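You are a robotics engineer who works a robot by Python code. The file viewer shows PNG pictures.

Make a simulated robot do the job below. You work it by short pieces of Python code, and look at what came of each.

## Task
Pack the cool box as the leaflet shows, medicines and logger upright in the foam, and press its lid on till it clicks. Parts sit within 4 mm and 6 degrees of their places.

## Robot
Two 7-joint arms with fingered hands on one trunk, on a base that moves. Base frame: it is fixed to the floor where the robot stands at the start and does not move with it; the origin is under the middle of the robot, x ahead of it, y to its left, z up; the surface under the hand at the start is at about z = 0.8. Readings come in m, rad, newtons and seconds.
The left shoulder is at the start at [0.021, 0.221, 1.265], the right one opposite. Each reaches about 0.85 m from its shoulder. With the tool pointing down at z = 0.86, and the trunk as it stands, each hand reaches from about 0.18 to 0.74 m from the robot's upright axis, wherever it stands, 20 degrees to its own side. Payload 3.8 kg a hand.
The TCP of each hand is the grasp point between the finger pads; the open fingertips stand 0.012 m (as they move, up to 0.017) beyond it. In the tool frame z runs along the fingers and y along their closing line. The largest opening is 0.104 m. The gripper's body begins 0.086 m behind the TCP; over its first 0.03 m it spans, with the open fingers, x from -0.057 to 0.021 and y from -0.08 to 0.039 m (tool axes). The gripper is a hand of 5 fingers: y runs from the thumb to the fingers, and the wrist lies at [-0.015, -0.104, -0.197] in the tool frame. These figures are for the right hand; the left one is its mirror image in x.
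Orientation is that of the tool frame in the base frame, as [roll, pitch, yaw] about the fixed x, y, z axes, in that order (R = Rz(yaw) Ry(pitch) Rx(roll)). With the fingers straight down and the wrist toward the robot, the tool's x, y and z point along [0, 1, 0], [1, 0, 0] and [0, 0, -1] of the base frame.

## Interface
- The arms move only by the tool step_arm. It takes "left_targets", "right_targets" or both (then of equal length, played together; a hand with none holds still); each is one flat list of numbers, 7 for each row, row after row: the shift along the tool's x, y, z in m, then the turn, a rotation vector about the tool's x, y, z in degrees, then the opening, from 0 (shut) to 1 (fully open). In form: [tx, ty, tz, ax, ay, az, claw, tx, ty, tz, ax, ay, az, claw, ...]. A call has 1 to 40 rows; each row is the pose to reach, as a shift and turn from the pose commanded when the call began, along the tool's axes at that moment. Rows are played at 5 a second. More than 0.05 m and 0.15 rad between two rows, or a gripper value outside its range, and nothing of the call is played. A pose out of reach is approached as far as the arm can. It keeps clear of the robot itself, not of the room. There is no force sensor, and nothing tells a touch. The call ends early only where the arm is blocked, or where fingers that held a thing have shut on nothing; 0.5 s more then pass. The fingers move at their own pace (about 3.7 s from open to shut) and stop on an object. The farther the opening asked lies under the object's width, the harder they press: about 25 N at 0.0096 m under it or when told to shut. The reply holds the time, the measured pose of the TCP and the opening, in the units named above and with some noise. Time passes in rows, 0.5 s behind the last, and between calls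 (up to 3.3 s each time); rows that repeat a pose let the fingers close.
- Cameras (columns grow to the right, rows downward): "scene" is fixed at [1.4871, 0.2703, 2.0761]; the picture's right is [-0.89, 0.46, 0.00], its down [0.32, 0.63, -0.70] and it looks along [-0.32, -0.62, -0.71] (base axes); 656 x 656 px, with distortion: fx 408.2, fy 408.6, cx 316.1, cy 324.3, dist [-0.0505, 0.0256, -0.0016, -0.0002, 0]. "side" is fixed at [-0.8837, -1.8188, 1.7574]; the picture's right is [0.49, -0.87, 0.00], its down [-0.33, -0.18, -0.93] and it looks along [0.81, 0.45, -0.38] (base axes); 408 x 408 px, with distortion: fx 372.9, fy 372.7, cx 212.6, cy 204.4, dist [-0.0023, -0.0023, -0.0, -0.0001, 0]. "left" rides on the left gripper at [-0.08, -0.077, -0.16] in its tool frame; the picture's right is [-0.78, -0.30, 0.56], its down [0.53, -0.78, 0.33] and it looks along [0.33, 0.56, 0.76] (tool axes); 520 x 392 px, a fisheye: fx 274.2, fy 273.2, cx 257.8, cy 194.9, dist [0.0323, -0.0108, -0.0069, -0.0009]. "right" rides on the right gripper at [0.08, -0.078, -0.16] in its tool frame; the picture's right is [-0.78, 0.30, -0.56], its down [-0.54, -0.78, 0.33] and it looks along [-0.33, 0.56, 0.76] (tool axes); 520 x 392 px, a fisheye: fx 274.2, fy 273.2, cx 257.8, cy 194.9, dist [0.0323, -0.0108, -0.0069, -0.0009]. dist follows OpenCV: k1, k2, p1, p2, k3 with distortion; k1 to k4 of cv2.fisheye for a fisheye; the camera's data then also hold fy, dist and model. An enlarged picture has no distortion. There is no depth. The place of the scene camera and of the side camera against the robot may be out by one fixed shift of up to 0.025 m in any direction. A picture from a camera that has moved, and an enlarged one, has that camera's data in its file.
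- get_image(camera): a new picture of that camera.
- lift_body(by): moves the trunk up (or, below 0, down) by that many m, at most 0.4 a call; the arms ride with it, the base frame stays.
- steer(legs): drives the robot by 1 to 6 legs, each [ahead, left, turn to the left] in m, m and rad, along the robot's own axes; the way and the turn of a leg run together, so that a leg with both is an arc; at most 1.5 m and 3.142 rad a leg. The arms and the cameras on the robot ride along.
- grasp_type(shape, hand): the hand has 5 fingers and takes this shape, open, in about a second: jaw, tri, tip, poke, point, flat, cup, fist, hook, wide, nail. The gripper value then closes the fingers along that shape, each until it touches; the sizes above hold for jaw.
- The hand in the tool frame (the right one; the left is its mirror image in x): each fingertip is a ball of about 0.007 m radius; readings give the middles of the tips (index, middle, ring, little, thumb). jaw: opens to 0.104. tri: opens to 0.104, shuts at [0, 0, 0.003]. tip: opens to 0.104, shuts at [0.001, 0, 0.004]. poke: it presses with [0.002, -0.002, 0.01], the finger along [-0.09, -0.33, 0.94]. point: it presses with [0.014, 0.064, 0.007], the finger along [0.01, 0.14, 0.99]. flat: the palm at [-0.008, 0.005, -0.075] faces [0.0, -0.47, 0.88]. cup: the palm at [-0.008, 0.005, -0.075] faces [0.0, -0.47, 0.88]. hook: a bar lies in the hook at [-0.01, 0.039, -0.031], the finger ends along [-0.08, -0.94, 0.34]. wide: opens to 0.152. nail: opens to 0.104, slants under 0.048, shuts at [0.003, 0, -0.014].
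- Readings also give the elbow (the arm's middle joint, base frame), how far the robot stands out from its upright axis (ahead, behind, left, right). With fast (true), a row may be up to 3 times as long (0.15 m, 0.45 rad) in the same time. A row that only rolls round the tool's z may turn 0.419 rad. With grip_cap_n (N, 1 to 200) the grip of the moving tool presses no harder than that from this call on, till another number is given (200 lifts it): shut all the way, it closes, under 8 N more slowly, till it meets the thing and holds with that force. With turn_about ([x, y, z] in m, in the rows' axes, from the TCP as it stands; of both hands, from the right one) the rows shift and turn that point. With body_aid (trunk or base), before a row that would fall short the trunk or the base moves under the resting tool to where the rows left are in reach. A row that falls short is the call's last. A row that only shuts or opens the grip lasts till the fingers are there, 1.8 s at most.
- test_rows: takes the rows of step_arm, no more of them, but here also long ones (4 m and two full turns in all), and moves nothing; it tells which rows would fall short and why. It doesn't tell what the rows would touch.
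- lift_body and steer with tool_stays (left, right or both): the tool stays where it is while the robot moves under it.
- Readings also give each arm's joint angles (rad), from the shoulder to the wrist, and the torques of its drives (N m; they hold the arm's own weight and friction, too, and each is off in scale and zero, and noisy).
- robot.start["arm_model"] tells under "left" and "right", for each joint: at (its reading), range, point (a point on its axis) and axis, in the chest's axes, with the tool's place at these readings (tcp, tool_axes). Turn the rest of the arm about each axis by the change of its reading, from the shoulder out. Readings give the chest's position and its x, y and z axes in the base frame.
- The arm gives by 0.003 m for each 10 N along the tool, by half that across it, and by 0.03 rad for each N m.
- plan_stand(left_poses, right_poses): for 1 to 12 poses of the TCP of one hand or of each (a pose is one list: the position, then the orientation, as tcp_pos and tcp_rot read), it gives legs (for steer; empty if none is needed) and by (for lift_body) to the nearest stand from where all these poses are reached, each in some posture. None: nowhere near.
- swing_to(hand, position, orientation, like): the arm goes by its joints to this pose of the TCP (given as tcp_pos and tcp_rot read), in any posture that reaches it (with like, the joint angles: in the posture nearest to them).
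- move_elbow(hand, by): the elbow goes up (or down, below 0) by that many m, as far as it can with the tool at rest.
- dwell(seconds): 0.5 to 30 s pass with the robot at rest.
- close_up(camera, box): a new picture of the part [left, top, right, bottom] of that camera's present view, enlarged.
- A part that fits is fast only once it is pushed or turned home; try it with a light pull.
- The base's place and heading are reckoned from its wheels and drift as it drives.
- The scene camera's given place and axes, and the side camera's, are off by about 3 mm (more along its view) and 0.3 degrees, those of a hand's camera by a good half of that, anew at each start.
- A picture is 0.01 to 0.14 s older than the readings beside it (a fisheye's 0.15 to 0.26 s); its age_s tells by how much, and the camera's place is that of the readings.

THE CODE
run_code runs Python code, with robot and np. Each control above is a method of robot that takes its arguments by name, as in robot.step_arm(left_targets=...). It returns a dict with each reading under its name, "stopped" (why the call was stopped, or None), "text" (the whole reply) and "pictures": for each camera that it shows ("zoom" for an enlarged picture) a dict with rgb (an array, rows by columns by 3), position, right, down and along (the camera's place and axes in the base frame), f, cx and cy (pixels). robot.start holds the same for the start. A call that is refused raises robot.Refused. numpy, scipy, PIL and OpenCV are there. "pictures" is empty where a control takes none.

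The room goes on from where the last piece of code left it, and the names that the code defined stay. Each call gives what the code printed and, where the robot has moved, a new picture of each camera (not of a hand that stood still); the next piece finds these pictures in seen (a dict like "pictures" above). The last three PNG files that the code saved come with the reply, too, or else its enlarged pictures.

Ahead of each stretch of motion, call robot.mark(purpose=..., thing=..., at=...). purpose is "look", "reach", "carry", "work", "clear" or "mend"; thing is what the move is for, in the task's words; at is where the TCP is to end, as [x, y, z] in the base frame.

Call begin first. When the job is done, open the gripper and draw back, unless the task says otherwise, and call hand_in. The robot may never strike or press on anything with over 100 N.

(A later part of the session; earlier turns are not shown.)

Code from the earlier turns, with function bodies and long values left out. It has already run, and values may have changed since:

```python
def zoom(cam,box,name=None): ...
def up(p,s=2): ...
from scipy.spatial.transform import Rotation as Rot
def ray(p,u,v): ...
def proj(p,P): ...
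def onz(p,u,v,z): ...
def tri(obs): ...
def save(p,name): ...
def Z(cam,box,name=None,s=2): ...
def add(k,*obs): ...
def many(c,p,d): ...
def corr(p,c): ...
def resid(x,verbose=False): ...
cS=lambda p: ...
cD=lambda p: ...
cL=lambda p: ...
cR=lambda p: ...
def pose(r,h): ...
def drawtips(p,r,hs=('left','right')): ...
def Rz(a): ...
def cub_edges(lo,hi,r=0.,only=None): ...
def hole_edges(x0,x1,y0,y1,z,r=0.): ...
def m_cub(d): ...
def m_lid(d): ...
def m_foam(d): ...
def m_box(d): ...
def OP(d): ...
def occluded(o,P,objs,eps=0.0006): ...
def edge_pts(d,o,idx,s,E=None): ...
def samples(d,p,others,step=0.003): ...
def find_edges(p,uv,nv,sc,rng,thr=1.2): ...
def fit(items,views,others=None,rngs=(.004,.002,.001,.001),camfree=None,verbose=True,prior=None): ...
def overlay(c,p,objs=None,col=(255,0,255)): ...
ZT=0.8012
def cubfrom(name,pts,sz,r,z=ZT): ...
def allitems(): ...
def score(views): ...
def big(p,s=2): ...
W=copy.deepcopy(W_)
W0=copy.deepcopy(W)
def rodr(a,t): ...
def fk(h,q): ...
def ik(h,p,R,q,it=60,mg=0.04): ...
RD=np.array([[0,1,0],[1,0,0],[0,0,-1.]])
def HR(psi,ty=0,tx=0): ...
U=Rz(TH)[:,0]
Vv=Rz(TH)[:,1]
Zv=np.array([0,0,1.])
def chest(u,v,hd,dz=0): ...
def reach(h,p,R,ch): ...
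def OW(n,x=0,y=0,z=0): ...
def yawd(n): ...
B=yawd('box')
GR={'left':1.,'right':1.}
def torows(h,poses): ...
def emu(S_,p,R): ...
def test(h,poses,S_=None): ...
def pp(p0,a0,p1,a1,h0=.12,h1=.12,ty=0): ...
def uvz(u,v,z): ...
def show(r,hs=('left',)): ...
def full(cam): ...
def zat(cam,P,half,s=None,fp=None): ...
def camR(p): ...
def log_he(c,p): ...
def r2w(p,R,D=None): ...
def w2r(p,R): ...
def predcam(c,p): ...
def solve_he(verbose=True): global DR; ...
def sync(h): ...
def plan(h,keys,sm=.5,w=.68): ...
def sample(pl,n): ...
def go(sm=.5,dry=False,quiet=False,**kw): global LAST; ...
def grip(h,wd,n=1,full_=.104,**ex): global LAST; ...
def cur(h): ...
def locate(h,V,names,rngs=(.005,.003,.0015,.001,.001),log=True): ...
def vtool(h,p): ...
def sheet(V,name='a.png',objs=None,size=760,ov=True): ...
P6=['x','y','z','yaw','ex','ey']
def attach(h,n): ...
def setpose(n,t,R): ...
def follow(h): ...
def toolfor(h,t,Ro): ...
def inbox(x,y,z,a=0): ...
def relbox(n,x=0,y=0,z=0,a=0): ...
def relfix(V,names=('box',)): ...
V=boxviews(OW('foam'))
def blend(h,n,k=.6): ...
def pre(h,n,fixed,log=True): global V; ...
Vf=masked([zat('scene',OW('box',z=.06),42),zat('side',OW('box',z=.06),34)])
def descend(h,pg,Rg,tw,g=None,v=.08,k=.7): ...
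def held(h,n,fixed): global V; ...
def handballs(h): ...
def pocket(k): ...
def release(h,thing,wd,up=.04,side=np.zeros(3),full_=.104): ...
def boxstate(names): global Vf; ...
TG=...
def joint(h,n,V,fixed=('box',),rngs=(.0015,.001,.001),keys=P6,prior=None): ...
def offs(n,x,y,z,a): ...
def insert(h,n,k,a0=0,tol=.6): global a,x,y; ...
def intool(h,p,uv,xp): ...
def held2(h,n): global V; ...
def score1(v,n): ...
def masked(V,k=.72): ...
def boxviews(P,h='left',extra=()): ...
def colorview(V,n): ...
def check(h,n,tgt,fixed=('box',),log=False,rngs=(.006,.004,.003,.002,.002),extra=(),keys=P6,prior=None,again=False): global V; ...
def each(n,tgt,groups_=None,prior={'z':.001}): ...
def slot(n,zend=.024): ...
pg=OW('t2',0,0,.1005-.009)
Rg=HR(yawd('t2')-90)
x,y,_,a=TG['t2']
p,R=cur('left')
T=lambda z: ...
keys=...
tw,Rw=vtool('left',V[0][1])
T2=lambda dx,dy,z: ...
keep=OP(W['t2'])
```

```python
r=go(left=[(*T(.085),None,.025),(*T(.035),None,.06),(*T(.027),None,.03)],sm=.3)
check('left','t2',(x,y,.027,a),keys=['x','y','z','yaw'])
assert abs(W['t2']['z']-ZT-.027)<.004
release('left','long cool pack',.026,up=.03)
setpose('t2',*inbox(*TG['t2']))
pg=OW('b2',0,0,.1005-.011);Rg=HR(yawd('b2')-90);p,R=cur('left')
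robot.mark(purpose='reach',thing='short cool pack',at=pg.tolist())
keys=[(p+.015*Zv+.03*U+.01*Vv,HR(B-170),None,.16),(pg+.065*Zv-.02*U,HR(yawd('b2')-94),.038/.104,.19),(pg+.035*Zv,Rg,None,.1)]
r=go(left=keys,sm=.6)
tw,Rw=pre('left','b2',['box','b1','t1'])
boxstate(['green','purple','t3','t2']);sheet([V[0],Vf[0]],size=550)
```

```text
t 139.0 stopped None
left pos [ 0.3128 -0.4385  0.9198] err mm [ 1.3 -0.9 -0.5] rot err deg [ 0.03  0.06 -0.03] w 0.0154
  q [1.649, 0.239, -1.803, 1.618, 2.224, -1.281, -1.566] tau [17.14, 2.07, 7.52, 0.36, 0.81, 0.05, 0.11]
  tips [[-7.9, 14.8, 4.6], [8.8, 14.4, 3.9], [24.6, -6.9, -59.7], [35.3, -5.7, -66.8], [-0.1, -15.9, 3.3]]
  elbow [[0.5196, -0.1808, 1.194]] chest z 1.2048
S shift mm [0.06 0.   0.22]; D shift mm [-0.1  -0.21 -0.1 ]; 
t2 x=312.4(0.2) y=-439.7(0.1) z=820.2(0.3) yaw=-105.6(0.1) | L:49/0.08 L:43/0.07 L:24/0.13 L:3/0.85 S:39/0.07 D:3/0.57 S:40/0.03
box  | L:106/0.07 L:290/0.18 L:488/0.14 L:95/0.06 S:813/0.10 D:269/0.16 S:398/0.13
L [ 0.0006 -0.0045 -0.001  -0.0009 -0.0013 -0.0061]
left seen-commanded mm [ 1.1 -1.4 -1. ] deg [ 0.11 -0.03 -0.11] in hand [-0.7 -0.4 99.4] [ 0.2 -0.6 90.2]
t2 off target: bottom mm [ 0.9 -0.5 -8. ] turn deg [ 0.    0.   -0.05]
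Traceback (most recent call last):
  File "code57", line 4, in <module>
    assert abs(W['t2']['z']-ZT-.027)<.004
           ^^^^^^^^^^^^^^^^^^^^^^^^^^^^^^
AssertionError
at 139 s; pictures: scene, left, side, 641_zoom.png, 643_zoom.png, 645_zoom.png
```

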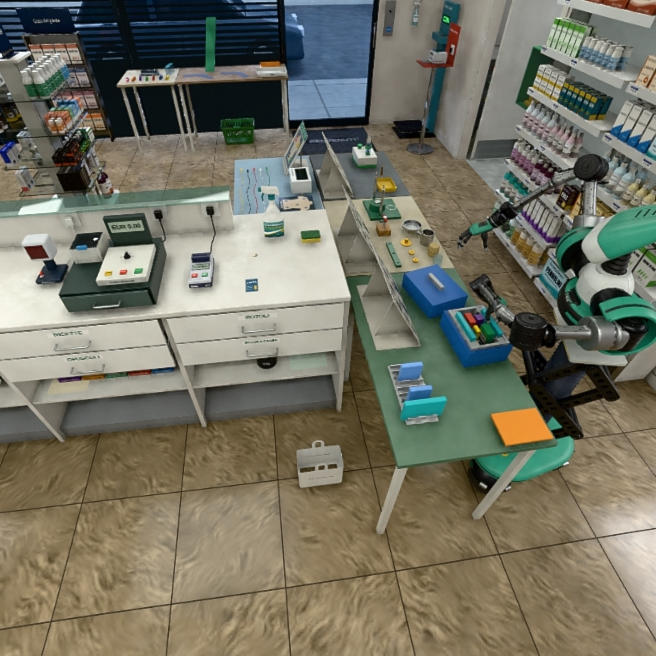

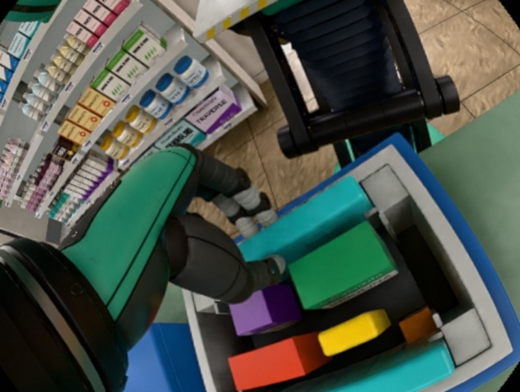

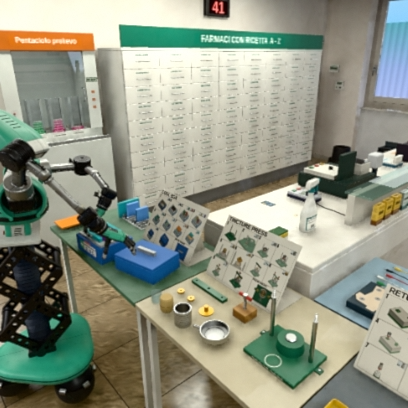

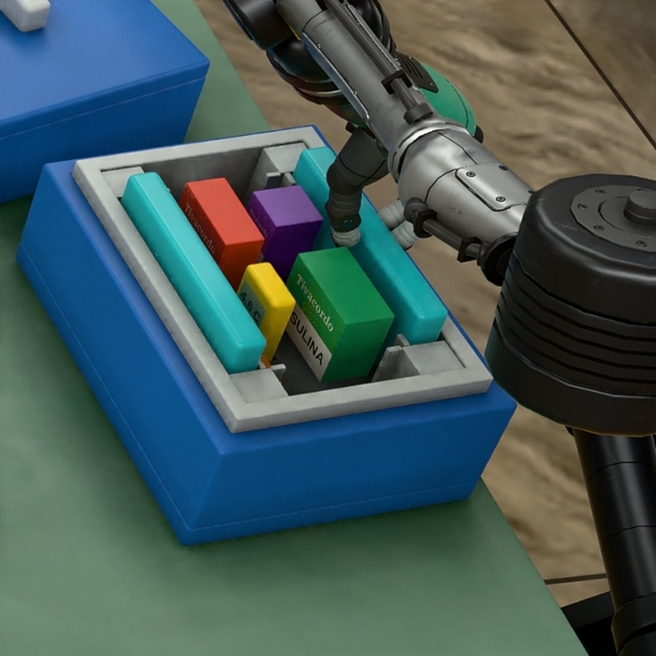

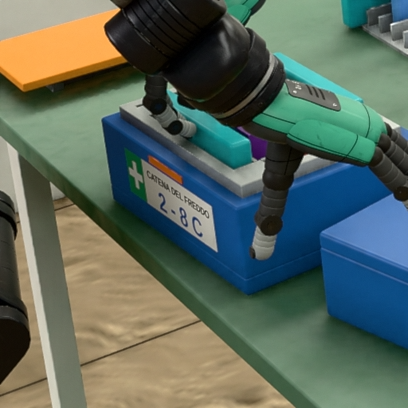

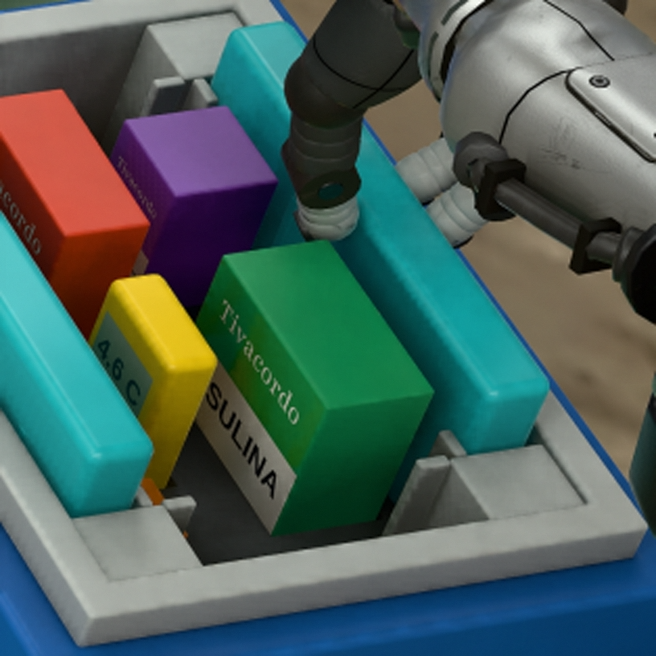

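```python
release('left','long cool pack',.025,up=.03)
setpose('t2',*inbox(*TG['t2']))
pg=OW('b2',0,0,.1005-.012);Rg=HR(yawd('b2')-90);p,R=cur('left')
robot.mark(purpose='reach',thing='short cool pack',at=pg.tolist())
keys=[(p+.015*Zv+.03*U+.01*Vv,HR(B-170),None,.16),(pg+.065*Zv-.02*U,HR(yawd('b2')-94),.038/.104,.19),(pg+.037*Zv,Rg,None,.1)]
r=go(left=keys,sm=.6)
tw,Rw=pre('left','b2',['box','b1','t1'])
boxstate(['green','purple','t3','t2']);assert np.linalg.norm(tw-cur('left')[0])<.004
descend('left',pg,Rg,tw,.032/.104,k=.5)
r=grip('left',.012,2,grip_cap_n=7)
ok=held2('left','b2')
assert ok and .014<r['left_grip_width']<.022
x,y,_,a=TG['b2'];p,R=cur('left');T=lambda z:toolfor('left',*inbox(x,y,z,a))
robot.mark(purpose='carry',thing='short cool pack',at=T(.02)[0].tolist())
keys=[(p+.045*Zv,R,None,.08),(p+.135*Zv-.08*U,R,None,.15),(uvz(.62,-.28,1.04),HR(-107),None,.17),(*T(.148),None,.16),(*T(.110),None,.07)]
r=go(left=keys,sm=.45)
check('left','b2',(x,y,.110,a),fixed=('box',),log=True);sheet([V[0],V[4]],size=500,objs=[W['b2']])
```

```text
opened to 0.0233
t 145.2 stopped None
left pos [ 0.7357 -0.4051  0.9307] err mm [1.  0.2 0.2] rot err deg [-0.07  0.34 -0.22] w 0.0346
  q [1.611, 0.593, -1.763, 0.834, 2.313, -1.103, -1.241] tau [20.75, 1.67, 5.32, -1.52, 0.59, 0.41, 0.2]
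  tips [[-8.7, 24.9, 4.0], [8.0, 24.9, 4.1], [24.7, -6.9, -54.5], [35.4, -7.4, -62.2], [0.2, -25.8, 3.4]]
  elbow [[0.5552, -0.0832, 1.1848]] chest z 1.2064
b2  | L:87/0.11 L:21/0.35
box  | 
b1  | L:114/0.06
t1  | L:23/0.83
L [ 0.0006 -0.0043 -0.0002 -0.0006 -0.0022 -0.0071]
left seen-commanded mm [ 0.  -0.5  1.7] deg [-0.12  0.33 -0.39]
S shift mm [-0.11 -0.11  0.11]; D shift mm [ 0.01 -0.33  0.03]; 
green off target: bottom mm [-0.2  1.   0.1] turn deg [ 0.    0.   -0.12]
purple off target: bottom mm [-1.4  1.   0. ] turn deg [ 0.    0.   -0.77]
t3 off target: bottom mm [-0.2  0.5 -0. ] turn deg [ 0.    0.   -0.05]
t2 off target: bottom mm [-0.2  0.9 -0.1] turn deg [ 0.    0.   -0.07]
t 148.3 stopped None
left pos [ 0.7354 -0.405   0.8909] err mm [ 0.7  0.2 -1.7] rot err deg [-0.14  0.12  0.07] w 0.0161
  q [1.548, 0.562, -1.789, 0.778, 2.354, -1.054, -1.302] tau [20.76, 2.17, 4.75, -1.74, 0.71, 0.22, 0.12]
  tips [[-7.9, 14.2, 4.2], [9.3, 15.8, 4.2], [25.2, -6.9, -61.6], [36.1, -6.1, -68.8], [0.5, -15.9, 3.0]]
b2 x=735.9(0.2) y=-409.3(0.2) yaw=-18.8(0.3) | D:92/0.17 S:61/0.16
moved mm [1.8 1.3 0. ]
edge share 0.6708860759493671
t 153.2 stopped None
left pos [ 0.3444 -0.539   0.9975] err mm [ 0.1  0.1 -1.2] rot err deg [ 0.25  0.   -0.16] w 0.0167
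  q [2.15, 0.236, -2.063, 1.85, 1.735, -0.499, 0.37] tau [16.4, 3.88, 6.72, -3.38, -0.21, 0.99, 0.19]
  tips [[-7.9, 14.2, 4.2], [9.3, 15.8, 4.2], [25.5, -4.0, -64.7], [37.1, -6.6, -71.2], [-0.7, -15.7, 2.3]]
  elbow [[0.5012, -0.161, 1.3249]] chest z 1.2059
S shift mm [-0.01 -0.13  0.02]; D shift mm [-0.1  -0.28 -0.23]; 
b2 x=344.4(0.1) y=-538.1(0.1) z=911.9(0.2) yaw=-17.4(0.1) ex=2.2(0.1) ey=-0.2(0.1) | L:81/0.09 L:41/0.11 L:22/0.44 L:31/0.07 S:99/0.17 D:20/0.35 S:99/0.15
box  | L:208/0.14 L:176/0.14 L:519/0.12 L:152/0.07 S:680/0.13 D:288/0.11 S:182/0.14
L [ 0.     -0.0024 -0.0012  0.0032 -0.0069 -0.0059]
left seen-commanded mm [ 1.   0.1 -0.9] deg [ 0.4  -0.06 -0.16] in hand [-0.5 -2.9 86.1] [ 1.8  0.4 88.8]
b2 off target: bottom mm [-0.9  2.3  0.7] turn deg [ 2.21  0.4  -1.83]
at 153 s; pictures: scene, left, side, a.png
```

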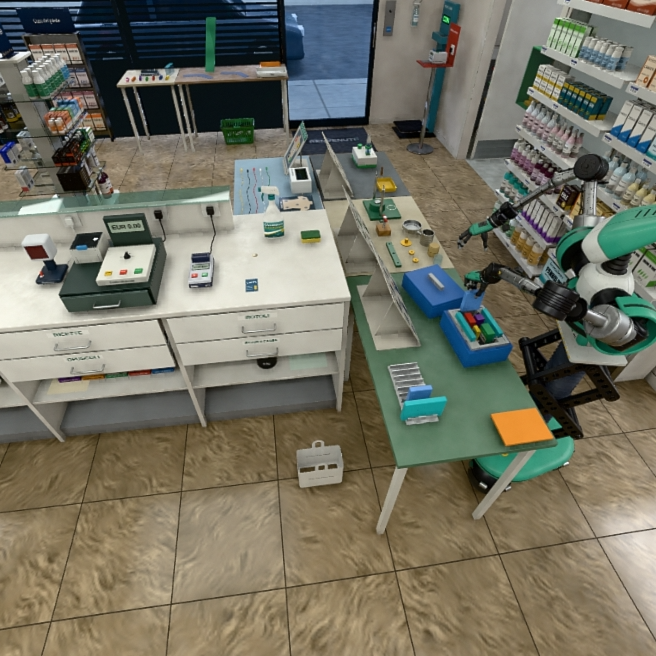

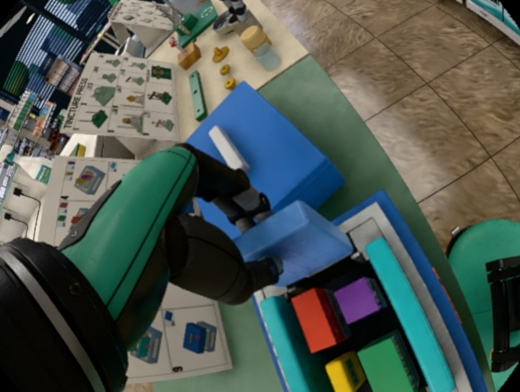

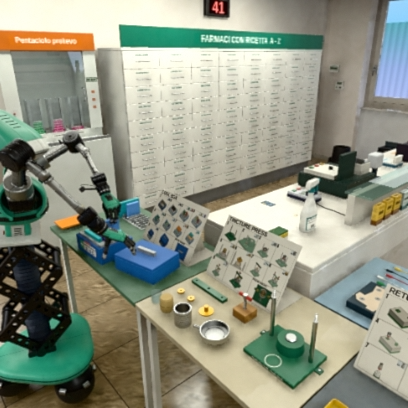

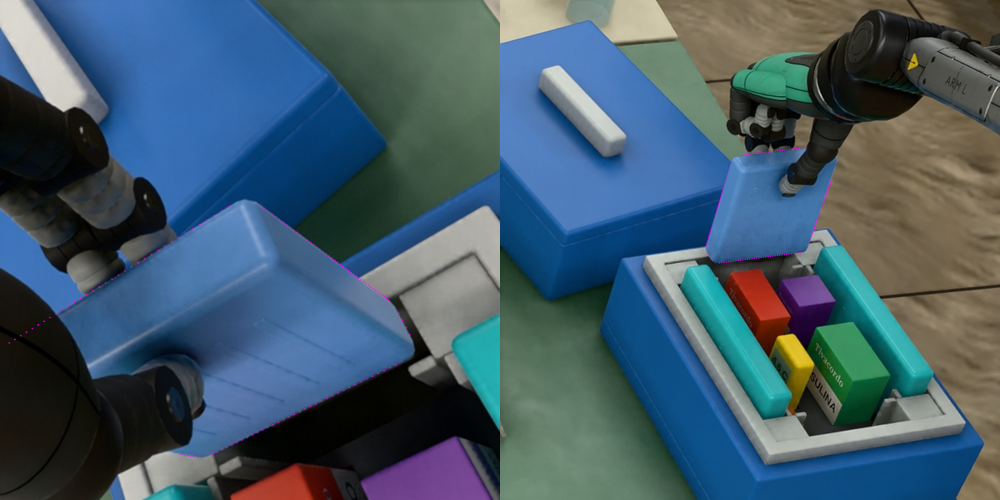

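```python
SAMP=[]
def sample_inhand(n):
    keep=OP(W[n]);tw,Rw=vtool('left',V[0][1])
    for cs in('L','SD'):
        setpose(n,*keep);each(n,(x,y,W[n]['z']-ZT,a),(cs,));t,Ro=OP(W[n]);SAMP.append(np.r_[Rw.T@(t-tw)*1000,Rot.from_matrix(RD@Rw.T@Ro).as_euler('xyz',degrees=True)])
    S=np.array(SAMP);m=(S.sum(0)+2*np.array([-.7,-.3,S[:,2].mean(),.35,0,89.7]))/(len(S)+2);m[2]=S[-2:,2].mean();print(S.round(1),m.round(1))
    setpose(n,tw+Rw@m[:3]/1000,Rw@RD@Rot.from_euler('xyz',m[3:],degrees=True).as_matrix());attach('left',n)
sample_inhand('b2')
go(left=[(*T2(0,.002,.1015),None,.025)],sm=.25,quiet=True)
check('left','b2',(x,y,.1015,a));sample_inhand('b2');save(np.zeros((8,8,3),np.uint8),'a.png')
```

```text
L b2 off target: bottom mm [-0.6  2.2 -0.7] turn deg [ 2.42  0.25 -1.98]
SD b2 off target: bottom mm [-2.1  0.9 -1.2] turn deg [ 1.57  1.02 -1.94]
[[-0.2 -2.8 86.8  2.   0.2 88.7]
 [-1.7 -1.5 87.2  1.2  1.  88.7]] [-0.8 -1.2 87.   1.   0.3 89.2]
S shift mm [-0.02 -0.1   0.05]; D shift mm [-0.11 -0.21 -0.22]; 
b2 x=345.1(0.1) y=-539.5(0.1) z=903.5(0.2) yaw=-14.7(0.2) ex=-0.2(0.1) ey=-0.3(0.1) | L:72/0.09 L:33/0.04 L:19/0.47 L:23/1.10 S:95/0.07 D:17/0.12 S:95/0.07
box  | L:185/0.13 L:172/0.13 L:483/0.15 L:138/0.07 S:687/0.13 D:285/0.10 S:182/0.14
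L [-0.0008 -0.0036 -0.0017  0.0072 -0.0069 -0.0099]
left seen-commanded mm [-0.2 -0.3  0. ] deg [ 0.43 -0.05 -0.31] in hand [ 0.4 -1.1 87.2] [ 0.8 -0.  90.2]
b2 off target: bottom mm [0.2 1.2 0.8] turn deg [-0.11 -0.31  0.87]
L b2 off target: bottom mm [-0.6  2.6  0.2] turn deg [0.77 0.1  0.44]
SD b2 off target: bottom mm [-0.2  0.6 -0.5] turn deg [-0.28 -0.3   0.66]
[[-0.2 -2.8 86.8  2.   0.2 88.7]
 [-1.7 -1.5 87.2  1.2  1.  88.7]
 [-0.4 -2.5 87.   1.7  0.4 89.8]
 [ 0.  -0.5 87.6  0.7 -0.  90. ]] [-0.6 -1.3 87.3  1.   0.3 89.4]
at 154 s; pictures: scene, left, side, a.png
```

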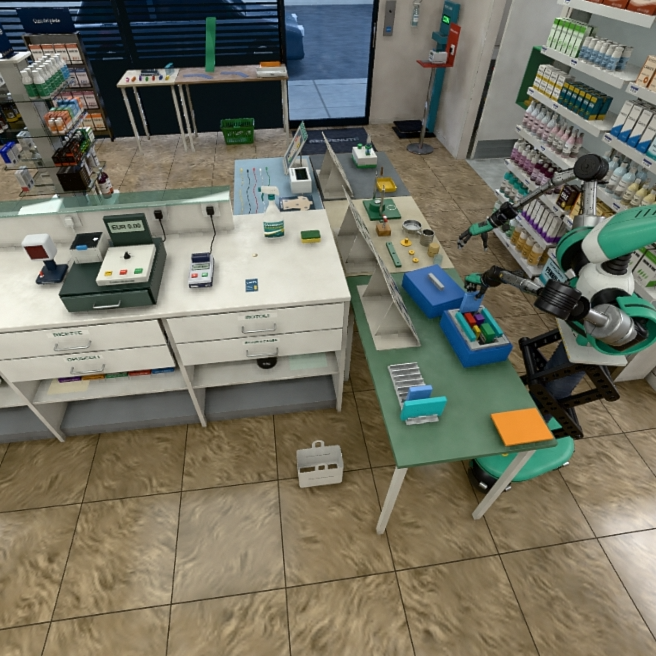

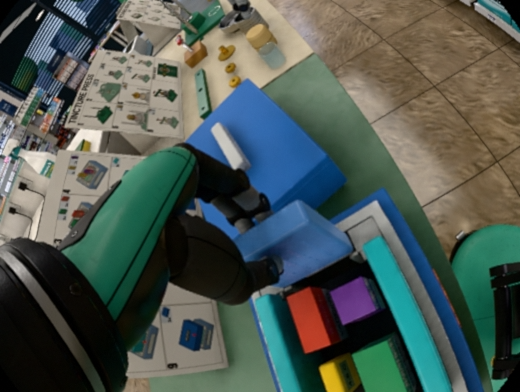

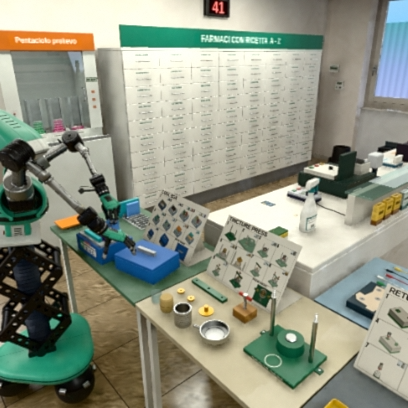

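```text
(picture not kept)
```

```python
def guided(n,iy,zend):
    go(left=[(*T2(0,iy*.002,.0975),None,.01),(*T2(0,-iy*.0005,.0967),None,.005),(*T2(0,-iy*.0003,.093),None,.005)],sm=.2)
    check('left',n,(x,y,.093,a));dz=W[n]['z']-ZT-.093;e=offs(n,x,y,.093,a);print(dz,e)
    if dz>.0018 or e.max()>2: return False
    go(left=[(*T(.085),None,.025),(*T(zend+.008),None,.065),(*T(zend),None,.03)],sm=.3)
    check('left',n,(x,y,zend,a),keys=['x','y','z','yaw']);return W[n]['z']-ZT-zend<.003
print(guided('b2',1,.027));sheet([V[0],V[4]],size=450,objs=[W['b2']])
```

```text
t 156.5 stopped None
left pos [ 0.3476 -0.5371  0.9809] err mm [ 1.2  0.6 -0.4] rot err deg [ 0.14  0.18 -0.09] w 0.0168
  q [2.157, 0.225, -2.122, 1.88, 1.607, -0.422, 0.508] tau [16.62, 3.39, 6.44, -3.91, -0.15, 0.9, 0.05]
  tips [[-7.9, 14.2, 4.2], [9.3, 15.8, 4.2], [25.5, -4.0, -64.7], [37.1, -6.6, -71.2], [-0.1, -16.3, 3.3]]
  elbow [[0.499, -0.1644, 1.3296]] chest z 1.2059
S shift mm [-0.03 -0.16 -0.01]; D shift mm [-0.13 -0.21 -0.24]; 
b2 x=346.9(0.1) y=-539.8(0.1) z=894.2(0.2) yaw=-14.8(0.1) ex=0.3(0.1) ey=-0.3(0.1) | L:80/0.12 L:41/0.06 L:22/0.41 L:31/0.18 S:84/0.13 D:16/0.18 S:84/0.10
box  | L:183/0.14 L:178/0.13 L:479/0.11 L:130/0.11 S:692/0.13 D:287/0.11 S:195/0.15
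L [-0.0011 -0.001  -0.002   0.0004 -0.0072 -0.0054]
left seen-commanded mm [ 1.1  0.2 -0.1] deg [ 0.23 -0.09 -0.07] in hand [ 0.1 -2.4 87.2] [ 1.6  0.1 90. ]
b2 off target: bottom mm [2.  1.3 0. ] turn deg [ 0.38 -0.25  0.8 ]
1.3171932908034867e-05 [2.1157 1.9036]
False
at 157 s; pictures: scene, left, side, a.png
```

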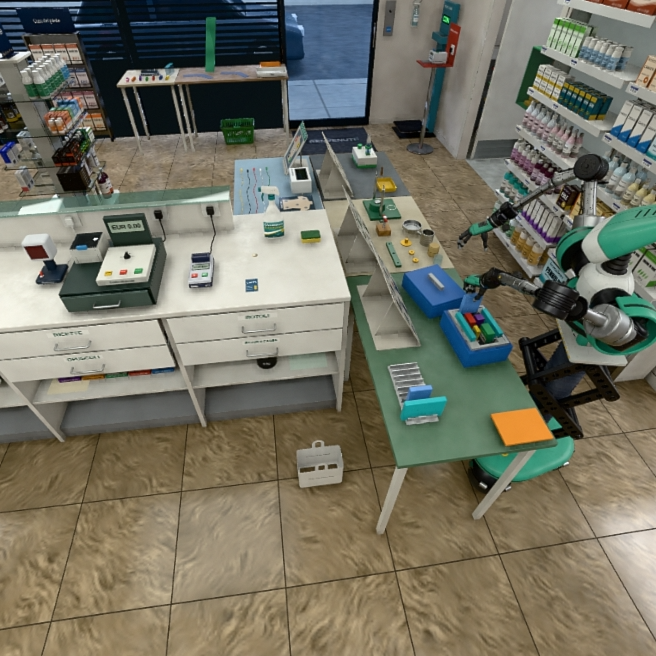

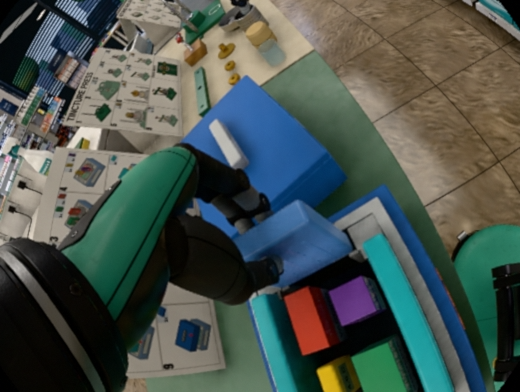

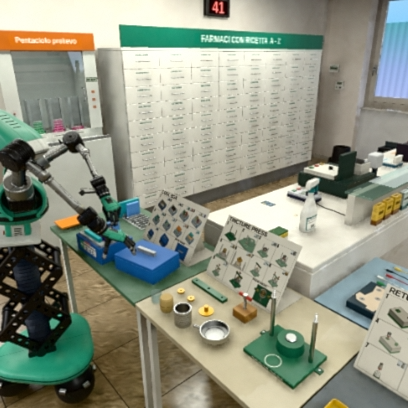

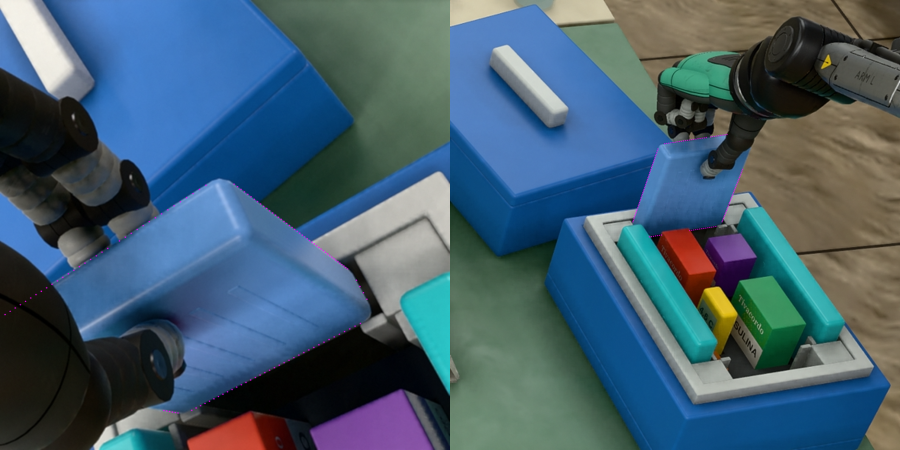

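```python
go(left=[(*T2(-.0012,-.0006,.091),None,.01),(*T2(-.001,-.0005,.084),None,.025),(*T2(-.0007,0,.035),None,.065),(*T2(-.0007,0,.027),None,.03)],sm=.3)
check('left','b2',(x,y,.027,a),keys=['x','y','z','yaw']);assert W['b2']['z']-ZT-.027<.003
release('left','short cool pack',.025,up=.03)
setpose('b2',*inbox(*TG['b2']))
pg=OW('b1',.004,0,.1005-.011);Rg=HR(yawd('b1')-90);p,R=cur('left')
robot.mark(purpose='reach',thing='short cool pack',at=pg.tolist())
keys=[(p+.015*Zv+.02*U+.01*Vv,R,None,.16),(pg+.068*Zv-.02*U-.02*Vv,Rg,.038/.104,.2),(pg+.037*Zv,Rg,None,.1)]
r=go(left=keys,sm=.6)
tw,Rw=pre('left','b1',['box','t1'],log=False)
boxstate(['red','b2']);sheet([V[0],Vf[0]],size=500)
```

```text
t 158.9 stopped None
left pos [ 0.3467 -0.5377  0.9143] err mm [ 0.9 -0.4 -1. ] rot err deg [ 0.14  0.18 -0.09] w 0.0167
  q [1.957, 0.216, -2.128, 1.84, 1.283, -0.429, 0.677] tau [16.5, 2.73, 6.88, -2.33, -0.28, 0.85, 0.15]
  tips [[-7.9, 14.2, 4.2], [9.3, 15.8, 4.2], [25.5, -4.0, -64.7], [37.1, -6.6, -71.2], [-0.2, -17.3, 3.2]]
  elbow [[0.5139, -0.1796, 1.2728]] chest z 1.2063
S shift mm [-0.08 -0.21 -0.11]; D shift mm [-0.19 -0.19 -0.3 ]; 
b2 x=345.6(0.2) y=-540.2(0.2) z=828.8(0.3) yaw=-14.6(0.4) | L:34/0.13 L:14/0.05 L:1/0.47 S:27/0.14 S:28/0.13
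box  | L:138/0.11 L:168/0.14 L:192/0.09 L:27/0.09 S:721/0.13 D:271/0.10 S:218/0.14
L [ 0.0001 -0.0023 -0.0027  0.0034 -0.0073 -0.0047]
left seen-commanded mm [ 1.  -0.7  0.2] deg [ 0.28 -0.04 -0.1 ] in hand [-0.3 -2.3 86.8] [ 1.2  0.3 90.1]
b2 off target: bottom mm [0.9 0.6 0.6] turn deg [0.   0.   0.93]
opened to 0.0239
t 165.5 stopped None
left pos [ 0.7742 -0.3047  0.9308] err mm [ 0.6 -0.  -0.5] rot err deg [-0.09 -0.08  0.28] w 0.0361
  q [1.625, 0.801, -1.789, 0.88, 2.358, -1.18, -1.388] tau [19.59, 2.41, 5.29, -1.21, 0.61, 0.27, 0.19]
  tips [[-9.2, 26.2, 3.9], [8.6, 25.1, 4.6], [24.8, -6.2, -55.2], [35.7, -9.0, -62.5], [1.1, -26.0, 3.1]]
  elbow [[0.5589, -0.0235, 1.1906]] chest z 1.2063
b1  | L:94/0.20 L:31/0.83
box  | 
t1  | L:65/0.03 L:124/0.05
L [ 0.0023 -0.0056 -0.0018 -0.0011 -0.0041 -0.0047]
left seen-commanded mm [ 0.7 -0.4 -1.5] deg [-0.19 -0.22  0.22]
S shift mm [-0.07 -0.07  0.15]; D shift mm [ 0.06 -0.3   0.04]; 
red off target: bottom mm [-0.9  1.3  0.1] turn deg [ 0.    0.   -0.87]
b2 off target: bottom mm [ 1.6  1.6 -0. ] turn deg [0.   0.   0.16]
at 165 s; pictures: scene, left, side, a.png
```

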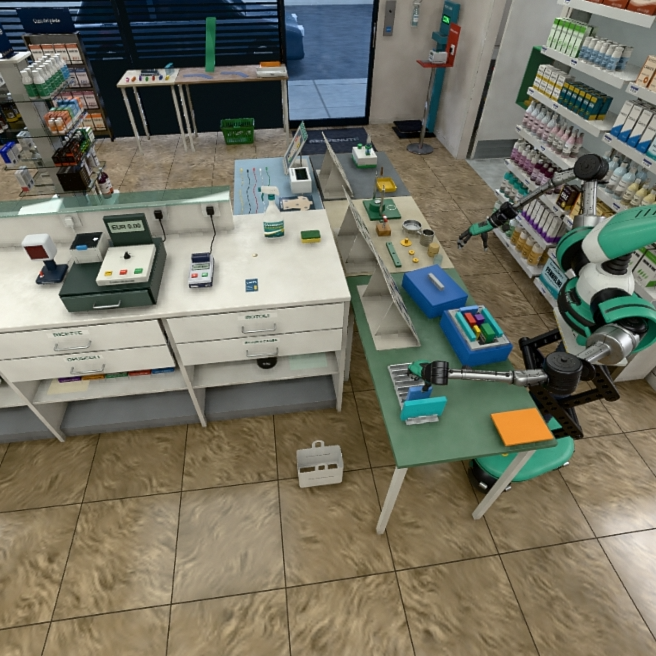

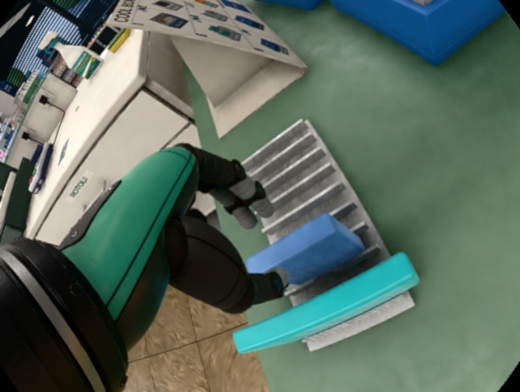

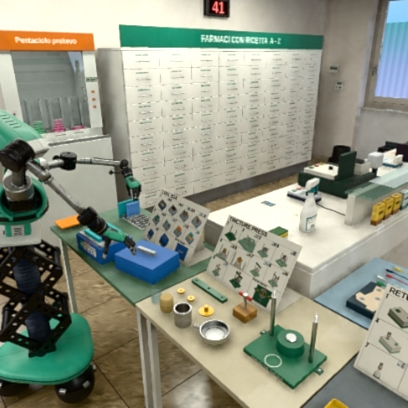

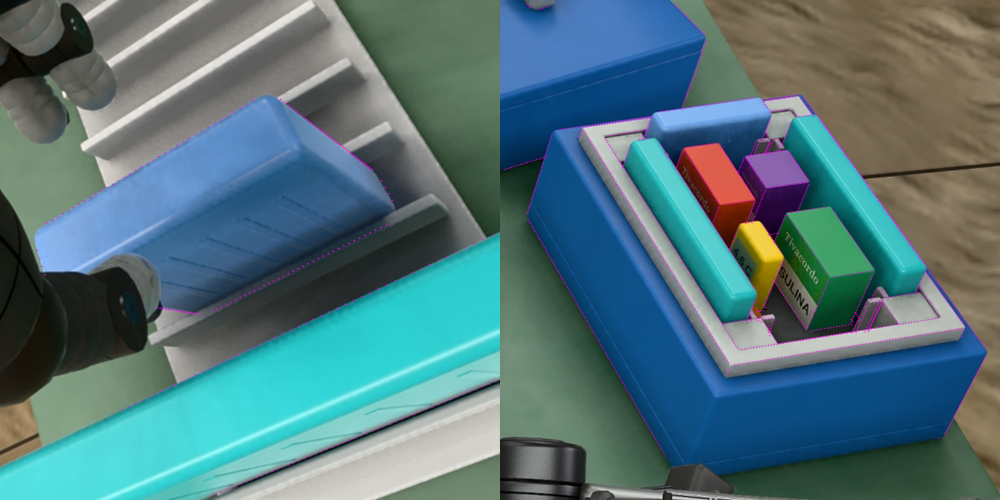

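```python
pg=OW('b1',.002,0,.1005-.010)
descend('left',pg,Rg,tw,.031/.104,k=.5)
r=grip('left',.012,2,grip_cap_n=6)
ok=held2('left','b1');p,R=cur('left')
x,y,_,a=TG['b1'];a=180
keysB=[(p+.045*Zv,R,None,.08),(p+.135*Zv-.06*U,R,None,.15),(uvz(.6,-.15,1.04),HR(-195),None,.17),(*T(.148),None,.16),(*T(.110),None,.07),(*T(.025),None,.07)]
print(go(left=keysB,dry=True));a=0
print(ok);save(np.zeros((8,8,3),np.uint8),'a.png')
```

```text
t 168.5 stopped None
left pos [ 0.7721 -0.303   0.8959] err mm [ 0.8  0.9 -0.2] rot err deg [-0.11 -0.14  0.28] w 0.016
  q [1.545, 0.782, -1.763, 0.846, 2.356, -1.143, -1.433] tau [19.66, 2.07, 5.04, -0.47, 0.62, 0.18, 0.13]
  tips [[-9.5, 14.0, 4.7], [7.5, 13.6, 4.3], [24.7, -6.5, -62.6], [35.9, -8.1, -66.7], [-0.2, -17.6, 2.4]]
b1 x=773.4(0.2) y=-305.1(0.2) yaw=-19.8(0.3) | D:85/0.13 S:32/0.30
moved mm [3.4 3.8 0. ]
edge share 0.875
41 rows: ['every row is in reach']
True
False
at 169 s; pictures: scene, left, side, a.png
```

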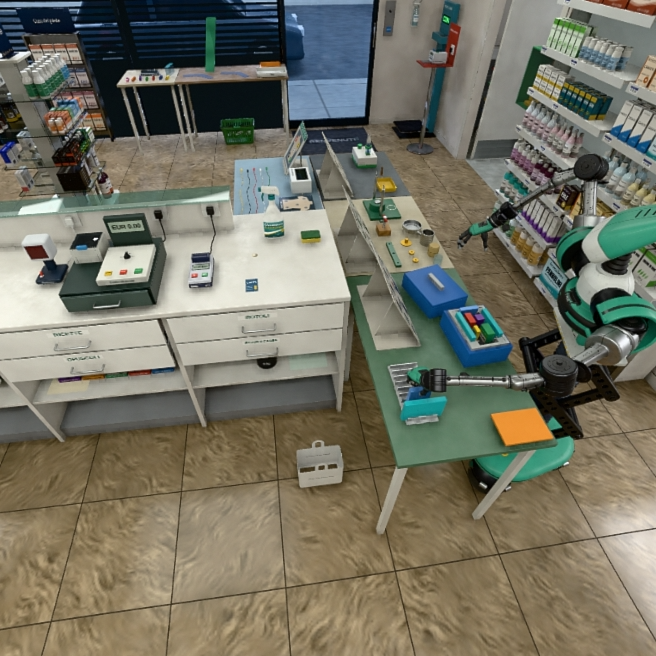

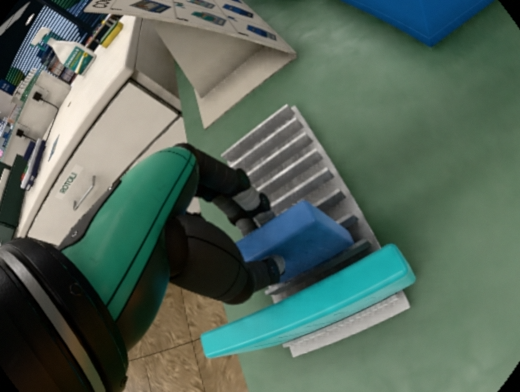

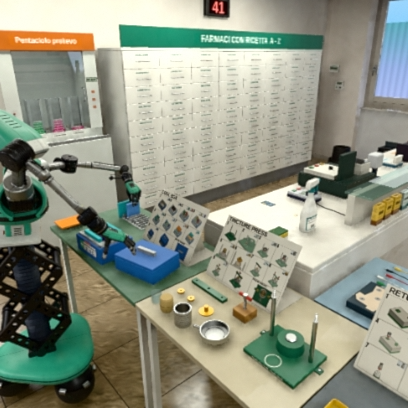

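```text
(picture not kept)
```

```python
setpose('b1',*OP(W0['b1']));fit([(W['b1'],P6)],colorview(V[:1],'b1'),rngs=(.005,.003,.002,.001),prior={'z':.0007},verbose=False);fit([(W['b1'],P6)],V[:1],rngs=(.001,.001),prior={'z':.0007})
tw,Rw=vtool('left',V[0][1]);t,Ro=OP(W['b1']);ih=Rw.T@(t-tw)*1000;ie=Rot.from_matrix(RD@Rw.T@Ro).as_euler('xyz',degrees=True);print(ih,ie)
assert abs(ih[0])<6 and abs(ih[2]-90)<3.5 and abs(ie[1])<3
p,R=cur('left');setpose('b1',p+R@np.array([(ih[0]-2)/2000,-.001,.0905]),R@RD@Rot.from_euler('xyz',[.4,0,89.7],degrees=True).as_matrix());attach('left','b1')
robot.mark(purpose='carry',thing='short cool pack',at=T(.02)[0].tolist())
keys=[(p+.045*Zv,R,None,.08),(p+.13*Zv-.06*U-.01*Vv,R,None,.15),(*T2(.06,.012,.15),None,.17),(*T2(0,0,.14),None,.13),(*T2(0,-.001,.110),None,.07)]
r=go(left=keys,sm=.45)
check('left','b1',(x,y,.110,a),fixed=('box',),log=True);sheet([V[0],V[4]],size=450,objs=[W['b1']])
SAMP=[];sample_inhand('b1')
```

```text
b1 x=770.7(0.2) y=-309.0(0.3) z=805.2(0.7) yaw=-19.4(0.3) ex=-0.5(0.2) ey=0.3(0.2) | L:76/0.06
[-2.9486  0.591  90.6276] [-0.5055  0.4542 89.8016]
t 173.0 stopped None
left pos [ 0.3964 -0.3671  1.0025] err mm [1.7 1.  1.1] rot err deg [ 0.05  0.17 -0.07] w 0.0154
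  q [2.073, 0.976, -1.997, 2.384, 1.534, -0.712, 0.234] tau [12.6, -0.09, 6.46, -1.5, -0.09, 1.14, 0.06]
  tips [[-9.5, 14.0, 4.7], [8.9, 14.3, 3.8], [25.4, -4.5, -66.0], [37.6, -5.0, -70.8], [-0.3, -15.5, 2.9]]
  elbow [[0.5397, 0.0384, 1.2645]] chest z 1.2063
S shift mm [0.19 0.04 0.23]; D shift mm [ 0.13 -0.26  0.09]; 
b1 x=390.6(0.1) y=-369.8(0.1) z=912.6(0.2) yaw=-15.5(0.1) ex=-0.8(0.1) ey=1.4(0.1) | L:81/0.12 L:44/0.10 L:26/0.04 L:33/0.13 S:94/0.16 D:11/0.40 S:95/0.30
box  | L:368/0.12 L:396/0.11 L:228/0.09 L:165/0.08 S:654/0.14 D:249/0.11 S:290/0.21
L [-0.0001 -0.0029 -0.0014  0.0002 -0.0041 -0.0053]
left seen-commanded mm [0.9 0.8 1.5] deg [ 0.04  0.16 -0.08] in hand [-4.4  0.1 90.7] [-0.7  1.  89.9]
b1 off target: bottom mm [-1.6 -1.2  1.4] turn deg [-1.1   1.14  0.09]
L b1 off target: bottom mm [-1.2 -1.4 -0.7] turn deg [-0.36  1.25  0.02]
SD b1 off target: bottom mm [-3.  -1.7 -1.2] turn deg [-0.72  1.51  0.32]
[[-4.   0.3 91.3  0.   1.1 89.8]
 [-5.8  0.7 91.9 -0.3  1.3 90.1]] [-2.8  0.1 91.6  0.1  0.6 89.8]
at 173 s; pictures: scene, left, side, a.png
```

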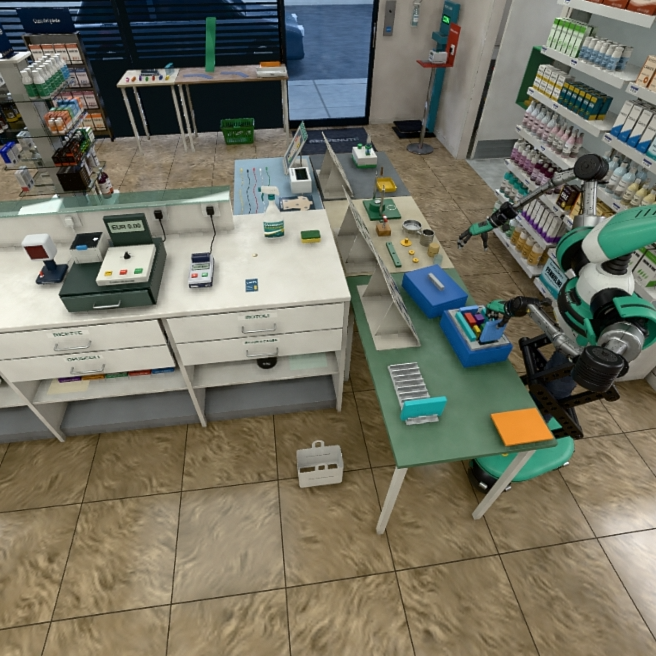

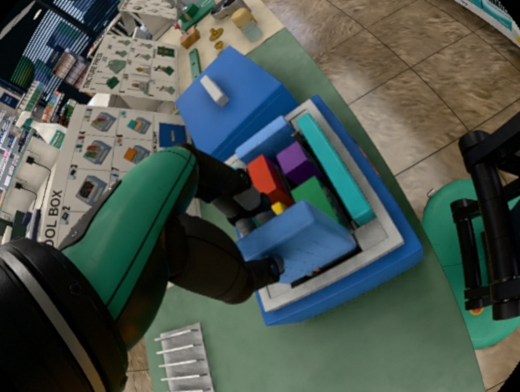

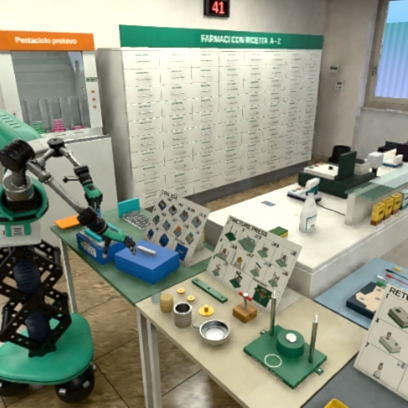

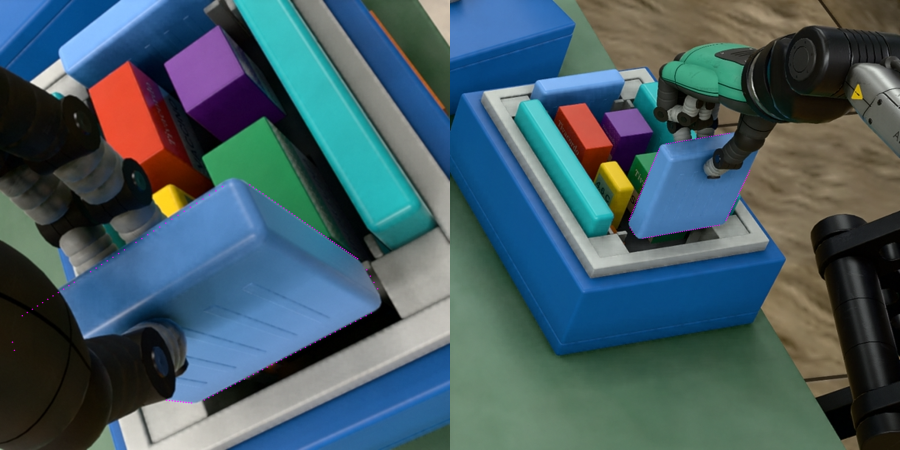

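```python
tw,Rw=vtool('left',V[0][1]);setpose('b1',tw+Rw@np.array([-.0042,0,.091]),Rw@RD@Rot.from_euler('xyz',[-.1,.9,89.9],degrees=True).as_matrix());attach('left','b1')
go(left=[(*T2(0,-.0012,.101),None,.025),(*T2(0,-.001,.0975),None,.01),(*T2(0,0,.092),None,.008)],sm=.2)
check('left','b1',(x,y,.092,a));dz=W['b1']['z']-ZT-.092;e=offs('b1',x,y,.092,a);print(dz,e)
if dz<.002 and e.max()<2.3:
    go(left=[(*T(.084),None,.025),(*T(.041),None,.065),(*T(.033),None,.03)],sm=.3)
    check('left','b1',(x,y,.033,a),keys=['x','y','z','yaw'])
sheet([V[0],V[6]],size=450,objs=[W['b1']])
```

```text
t 175.1 stopped None
left pos [ 0.3948 -0.3662  0.9816] err mm [ 0.4  1.6 -0.8] rot err deg [ 0.02 -0.03 -0.  ] w 0.0154
  q [2.035, 0.955, -2.026, 2.388, 1.421, -0.695, 0.291] tau [12.82, -0.69, 6.15, -1.11, -0.21, 1.02, 0.1]
  tips [[-9.5, 14.0, 4.7], [8.9, 14.3, 3.8], [25.4, -4.5, -66.0], [37.6, -5.0, -70.8], [-0.3, -15.5, 2.9]]
  elbow [[0.541, 0.0281, 1.264]] chest z 1.2063
S shift mm [0.28 0.09 0.25]; D shift mm [-0.03 -0.23 -0.03]; 
b1 x=392.6(0.1) y=-369.6(0.1) z=891.7(0.2) yaw=-15.0(0.1) ex=0.1(0.1) ey=0.0(0.1) | L:76/0.08 L:43/0.05 L:26/0.16 L:32/0.23 S:71/0.13 D:6/0.28 S:71/0.06
box  | L:267/0.08 L:345/0.12 L:205/0.14 L:123/0.09 S:638/0.13 D:282/0.13 S:252/0.14
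L [ 0.0019 -0.0019 -0.0027  0.     -0.0035 -0.0061]
left seen-commanded mm [ 0.9  0.1 -0.2] deg [ 0.1  -0.03  0.03] in hand [-4.3 -0.  90.7] [-0.1  1.1 90.4]
b1 off target: bottom mm [ 0.3 -0.4 -1.5] turn deg [0.12 0.08 0.57]
-0.0014945629224574486 [0.3962 0.8369]
t 177.1 stopped None
left pos [ 0.3958 -0.3674  0.9228] err mm [ 1.4  0.4 -0.6] rot err deg [ 0.02 -0.03 -0.  ] w 0.015
  q [1.902, 0.916, -2.107, 2.349, 1.175, -0.613, 0.387] tau [12.52, 1.29, 6.23, 0.27, -0.24, 1.01, 0.05]
  tips [[-9.5, 14.0, 4.7], [9.1, 13.8, 3.9], [25.4, -4.5, -66.0], [37.6, -5.0, -70.8], [-1.0, -16.9, 3.1]]
  elbow [[0.552, 0.0153, 1.2359]] chest z 1.2063
S shift mm [0.2  0.05 0.16]; D shift mm [-0.03 -0.25 -0.09]; 
b1 x=392.5(0.1) y=-369.6(0.2) z=832.9(0.3) yaw=-14.1(0.3) | L:31/0.28 L:15/0.04 L:3/0.64 S:30/0.10 S:30/0.10
box  | L:157/0.08 L:278/0.09 L:123/0.09 L:71/0.02 S:626/0.13 D:286/0.11 S:249/0.12
L [ 0.0016 -0.0041 -0.0007 -0.0013 -0.0027 -0.0082]
left seen-commanded mm [ 0.7 -0.6  0.5] deg [0.03 0.03 0.03] in hand [-4.3 -0.9 91.2] [-0.1  1.  91.2]
b1 off target: bottom mm [ 0.3 -0.4 -1.3] turn deg [0.   0.   1.45]
at 177 s; pictures: scene, left, side, a.png
```

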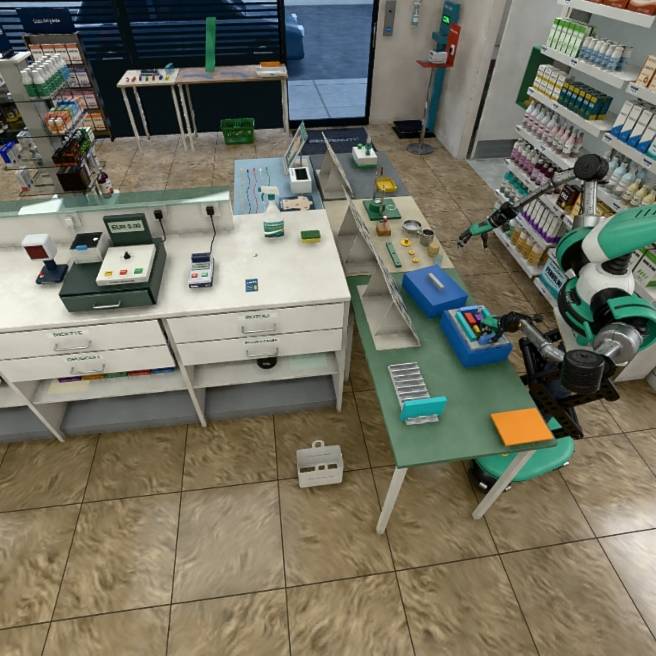

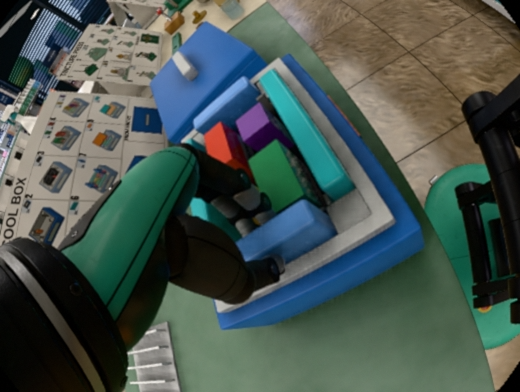

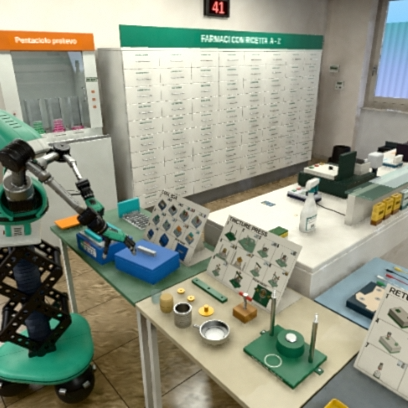

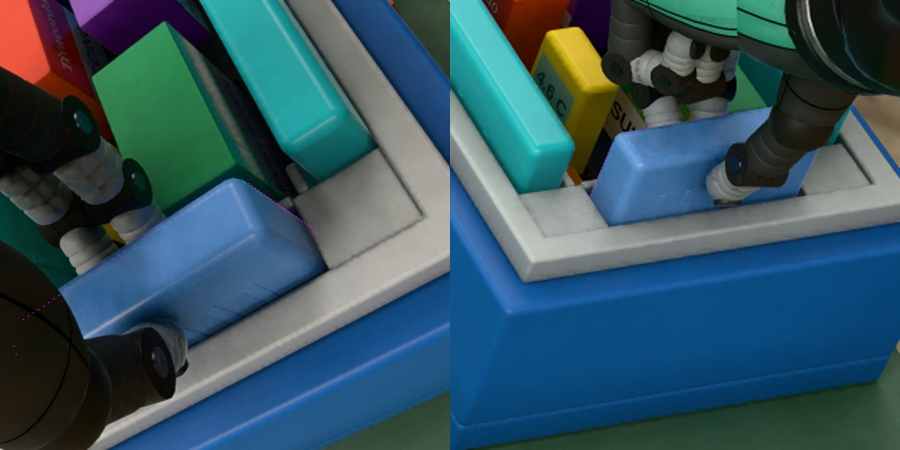

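```python
release('left','short cool pack',.024,up=.03)
setpose('b1',*inbox(*TG['b1']))
pg=OW('div',0,0,.004);Rg=HR(yawd('div')-90);p,R=cur('left')
robot.mark(purpose='reach',thing='divider',at=pg.tolist())
keys=[(p+.01*Zv+.03*Vv+.015*U,R,None,.16),(uvz(.53,-.02,.945),Rg,.05/.104,.17),(pg+.055*Zv,Rg,.08/.104,.15)]
r=go(left=keys,sm=.6,quiet=True)
r=robot.grasp_type(shape='wide',hand='left');LAST=r;GR['left']=1.;show(r)
tw,Rw=pre('left','div',['box','t1'],log=True)
boxstate(['green','red','logger','purple','t2','t3','b2','b1']);sheet([V[0],Vf[0],V[-1],zat('side',pg+.06*Zv,25)],size=600)
```

```text
opened to 0.022
t 184.4 stopped None
left pos [ 0.5045 -0.0461  0.8783] err mm [-0.4  1.6 -1.3] rot err deg [-0.01  0.13 -0.04] w 0.1507
  q [1.911, 2.201, -2.145, 2.236, 1.861, -1.164, -1.337] tau [2.09, -1.48, 5.27, 2.91, 0.79, 0.36, 0.04]
  tips [[-6.0, 81.0, -12.2], [11.1, 82.0, -11.6], [30.5, 74.8, -11.8], [46.7, 69.1, -28.0], [0.3, -83.4, -14.0]]
div  | L:85/0.07
box  | L:581/0.29
t1  | 
L [ 0.003  -0.0042 -0.0017  0.0003 -0.0072 -0.004 ]
left seen-commanded mm [ 0.3  0.2 -1.3] deg [ 0.12 -0.09  0.03]
S shift mm [-0.05 -0.01  0.21]; D shift mm [-0.   -0.28  0.01]; 
green off target: bottom mm [-0.1 -1.8  0.1] turn deg [ 0.    0.   -0.07]
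red off target: bottom mm [-0.7 -0.7  0.1] turn deg [ 0.    0.   -0.87]
logger off target: bottom mm [-1.4 -1.8 -0. ] turn deg [ 0.    0.   -0.35]
purple off target: bottom mm [-1.3 -1.   0. ] turn deg [ 0.    0.   -0.57]
t2 off target: bottom mm [-0.3  0.7 -0.1] turn deg [ 0.    0.   -0.08]
t3 off target: bottom mm [-0.3  0.4 -0.1] turn deg [ 0.    0.   -0.04]
b2 off target: bottom mm [ 1.6  1.6 -0.1] turn deg [0.  0.  0.2]
b1 off target: bottom mm [ 1.8  1.5 -0. ] turn deg [0.   0.   0.31]
at 184 s; pictures: scene, left, side, a.png
```

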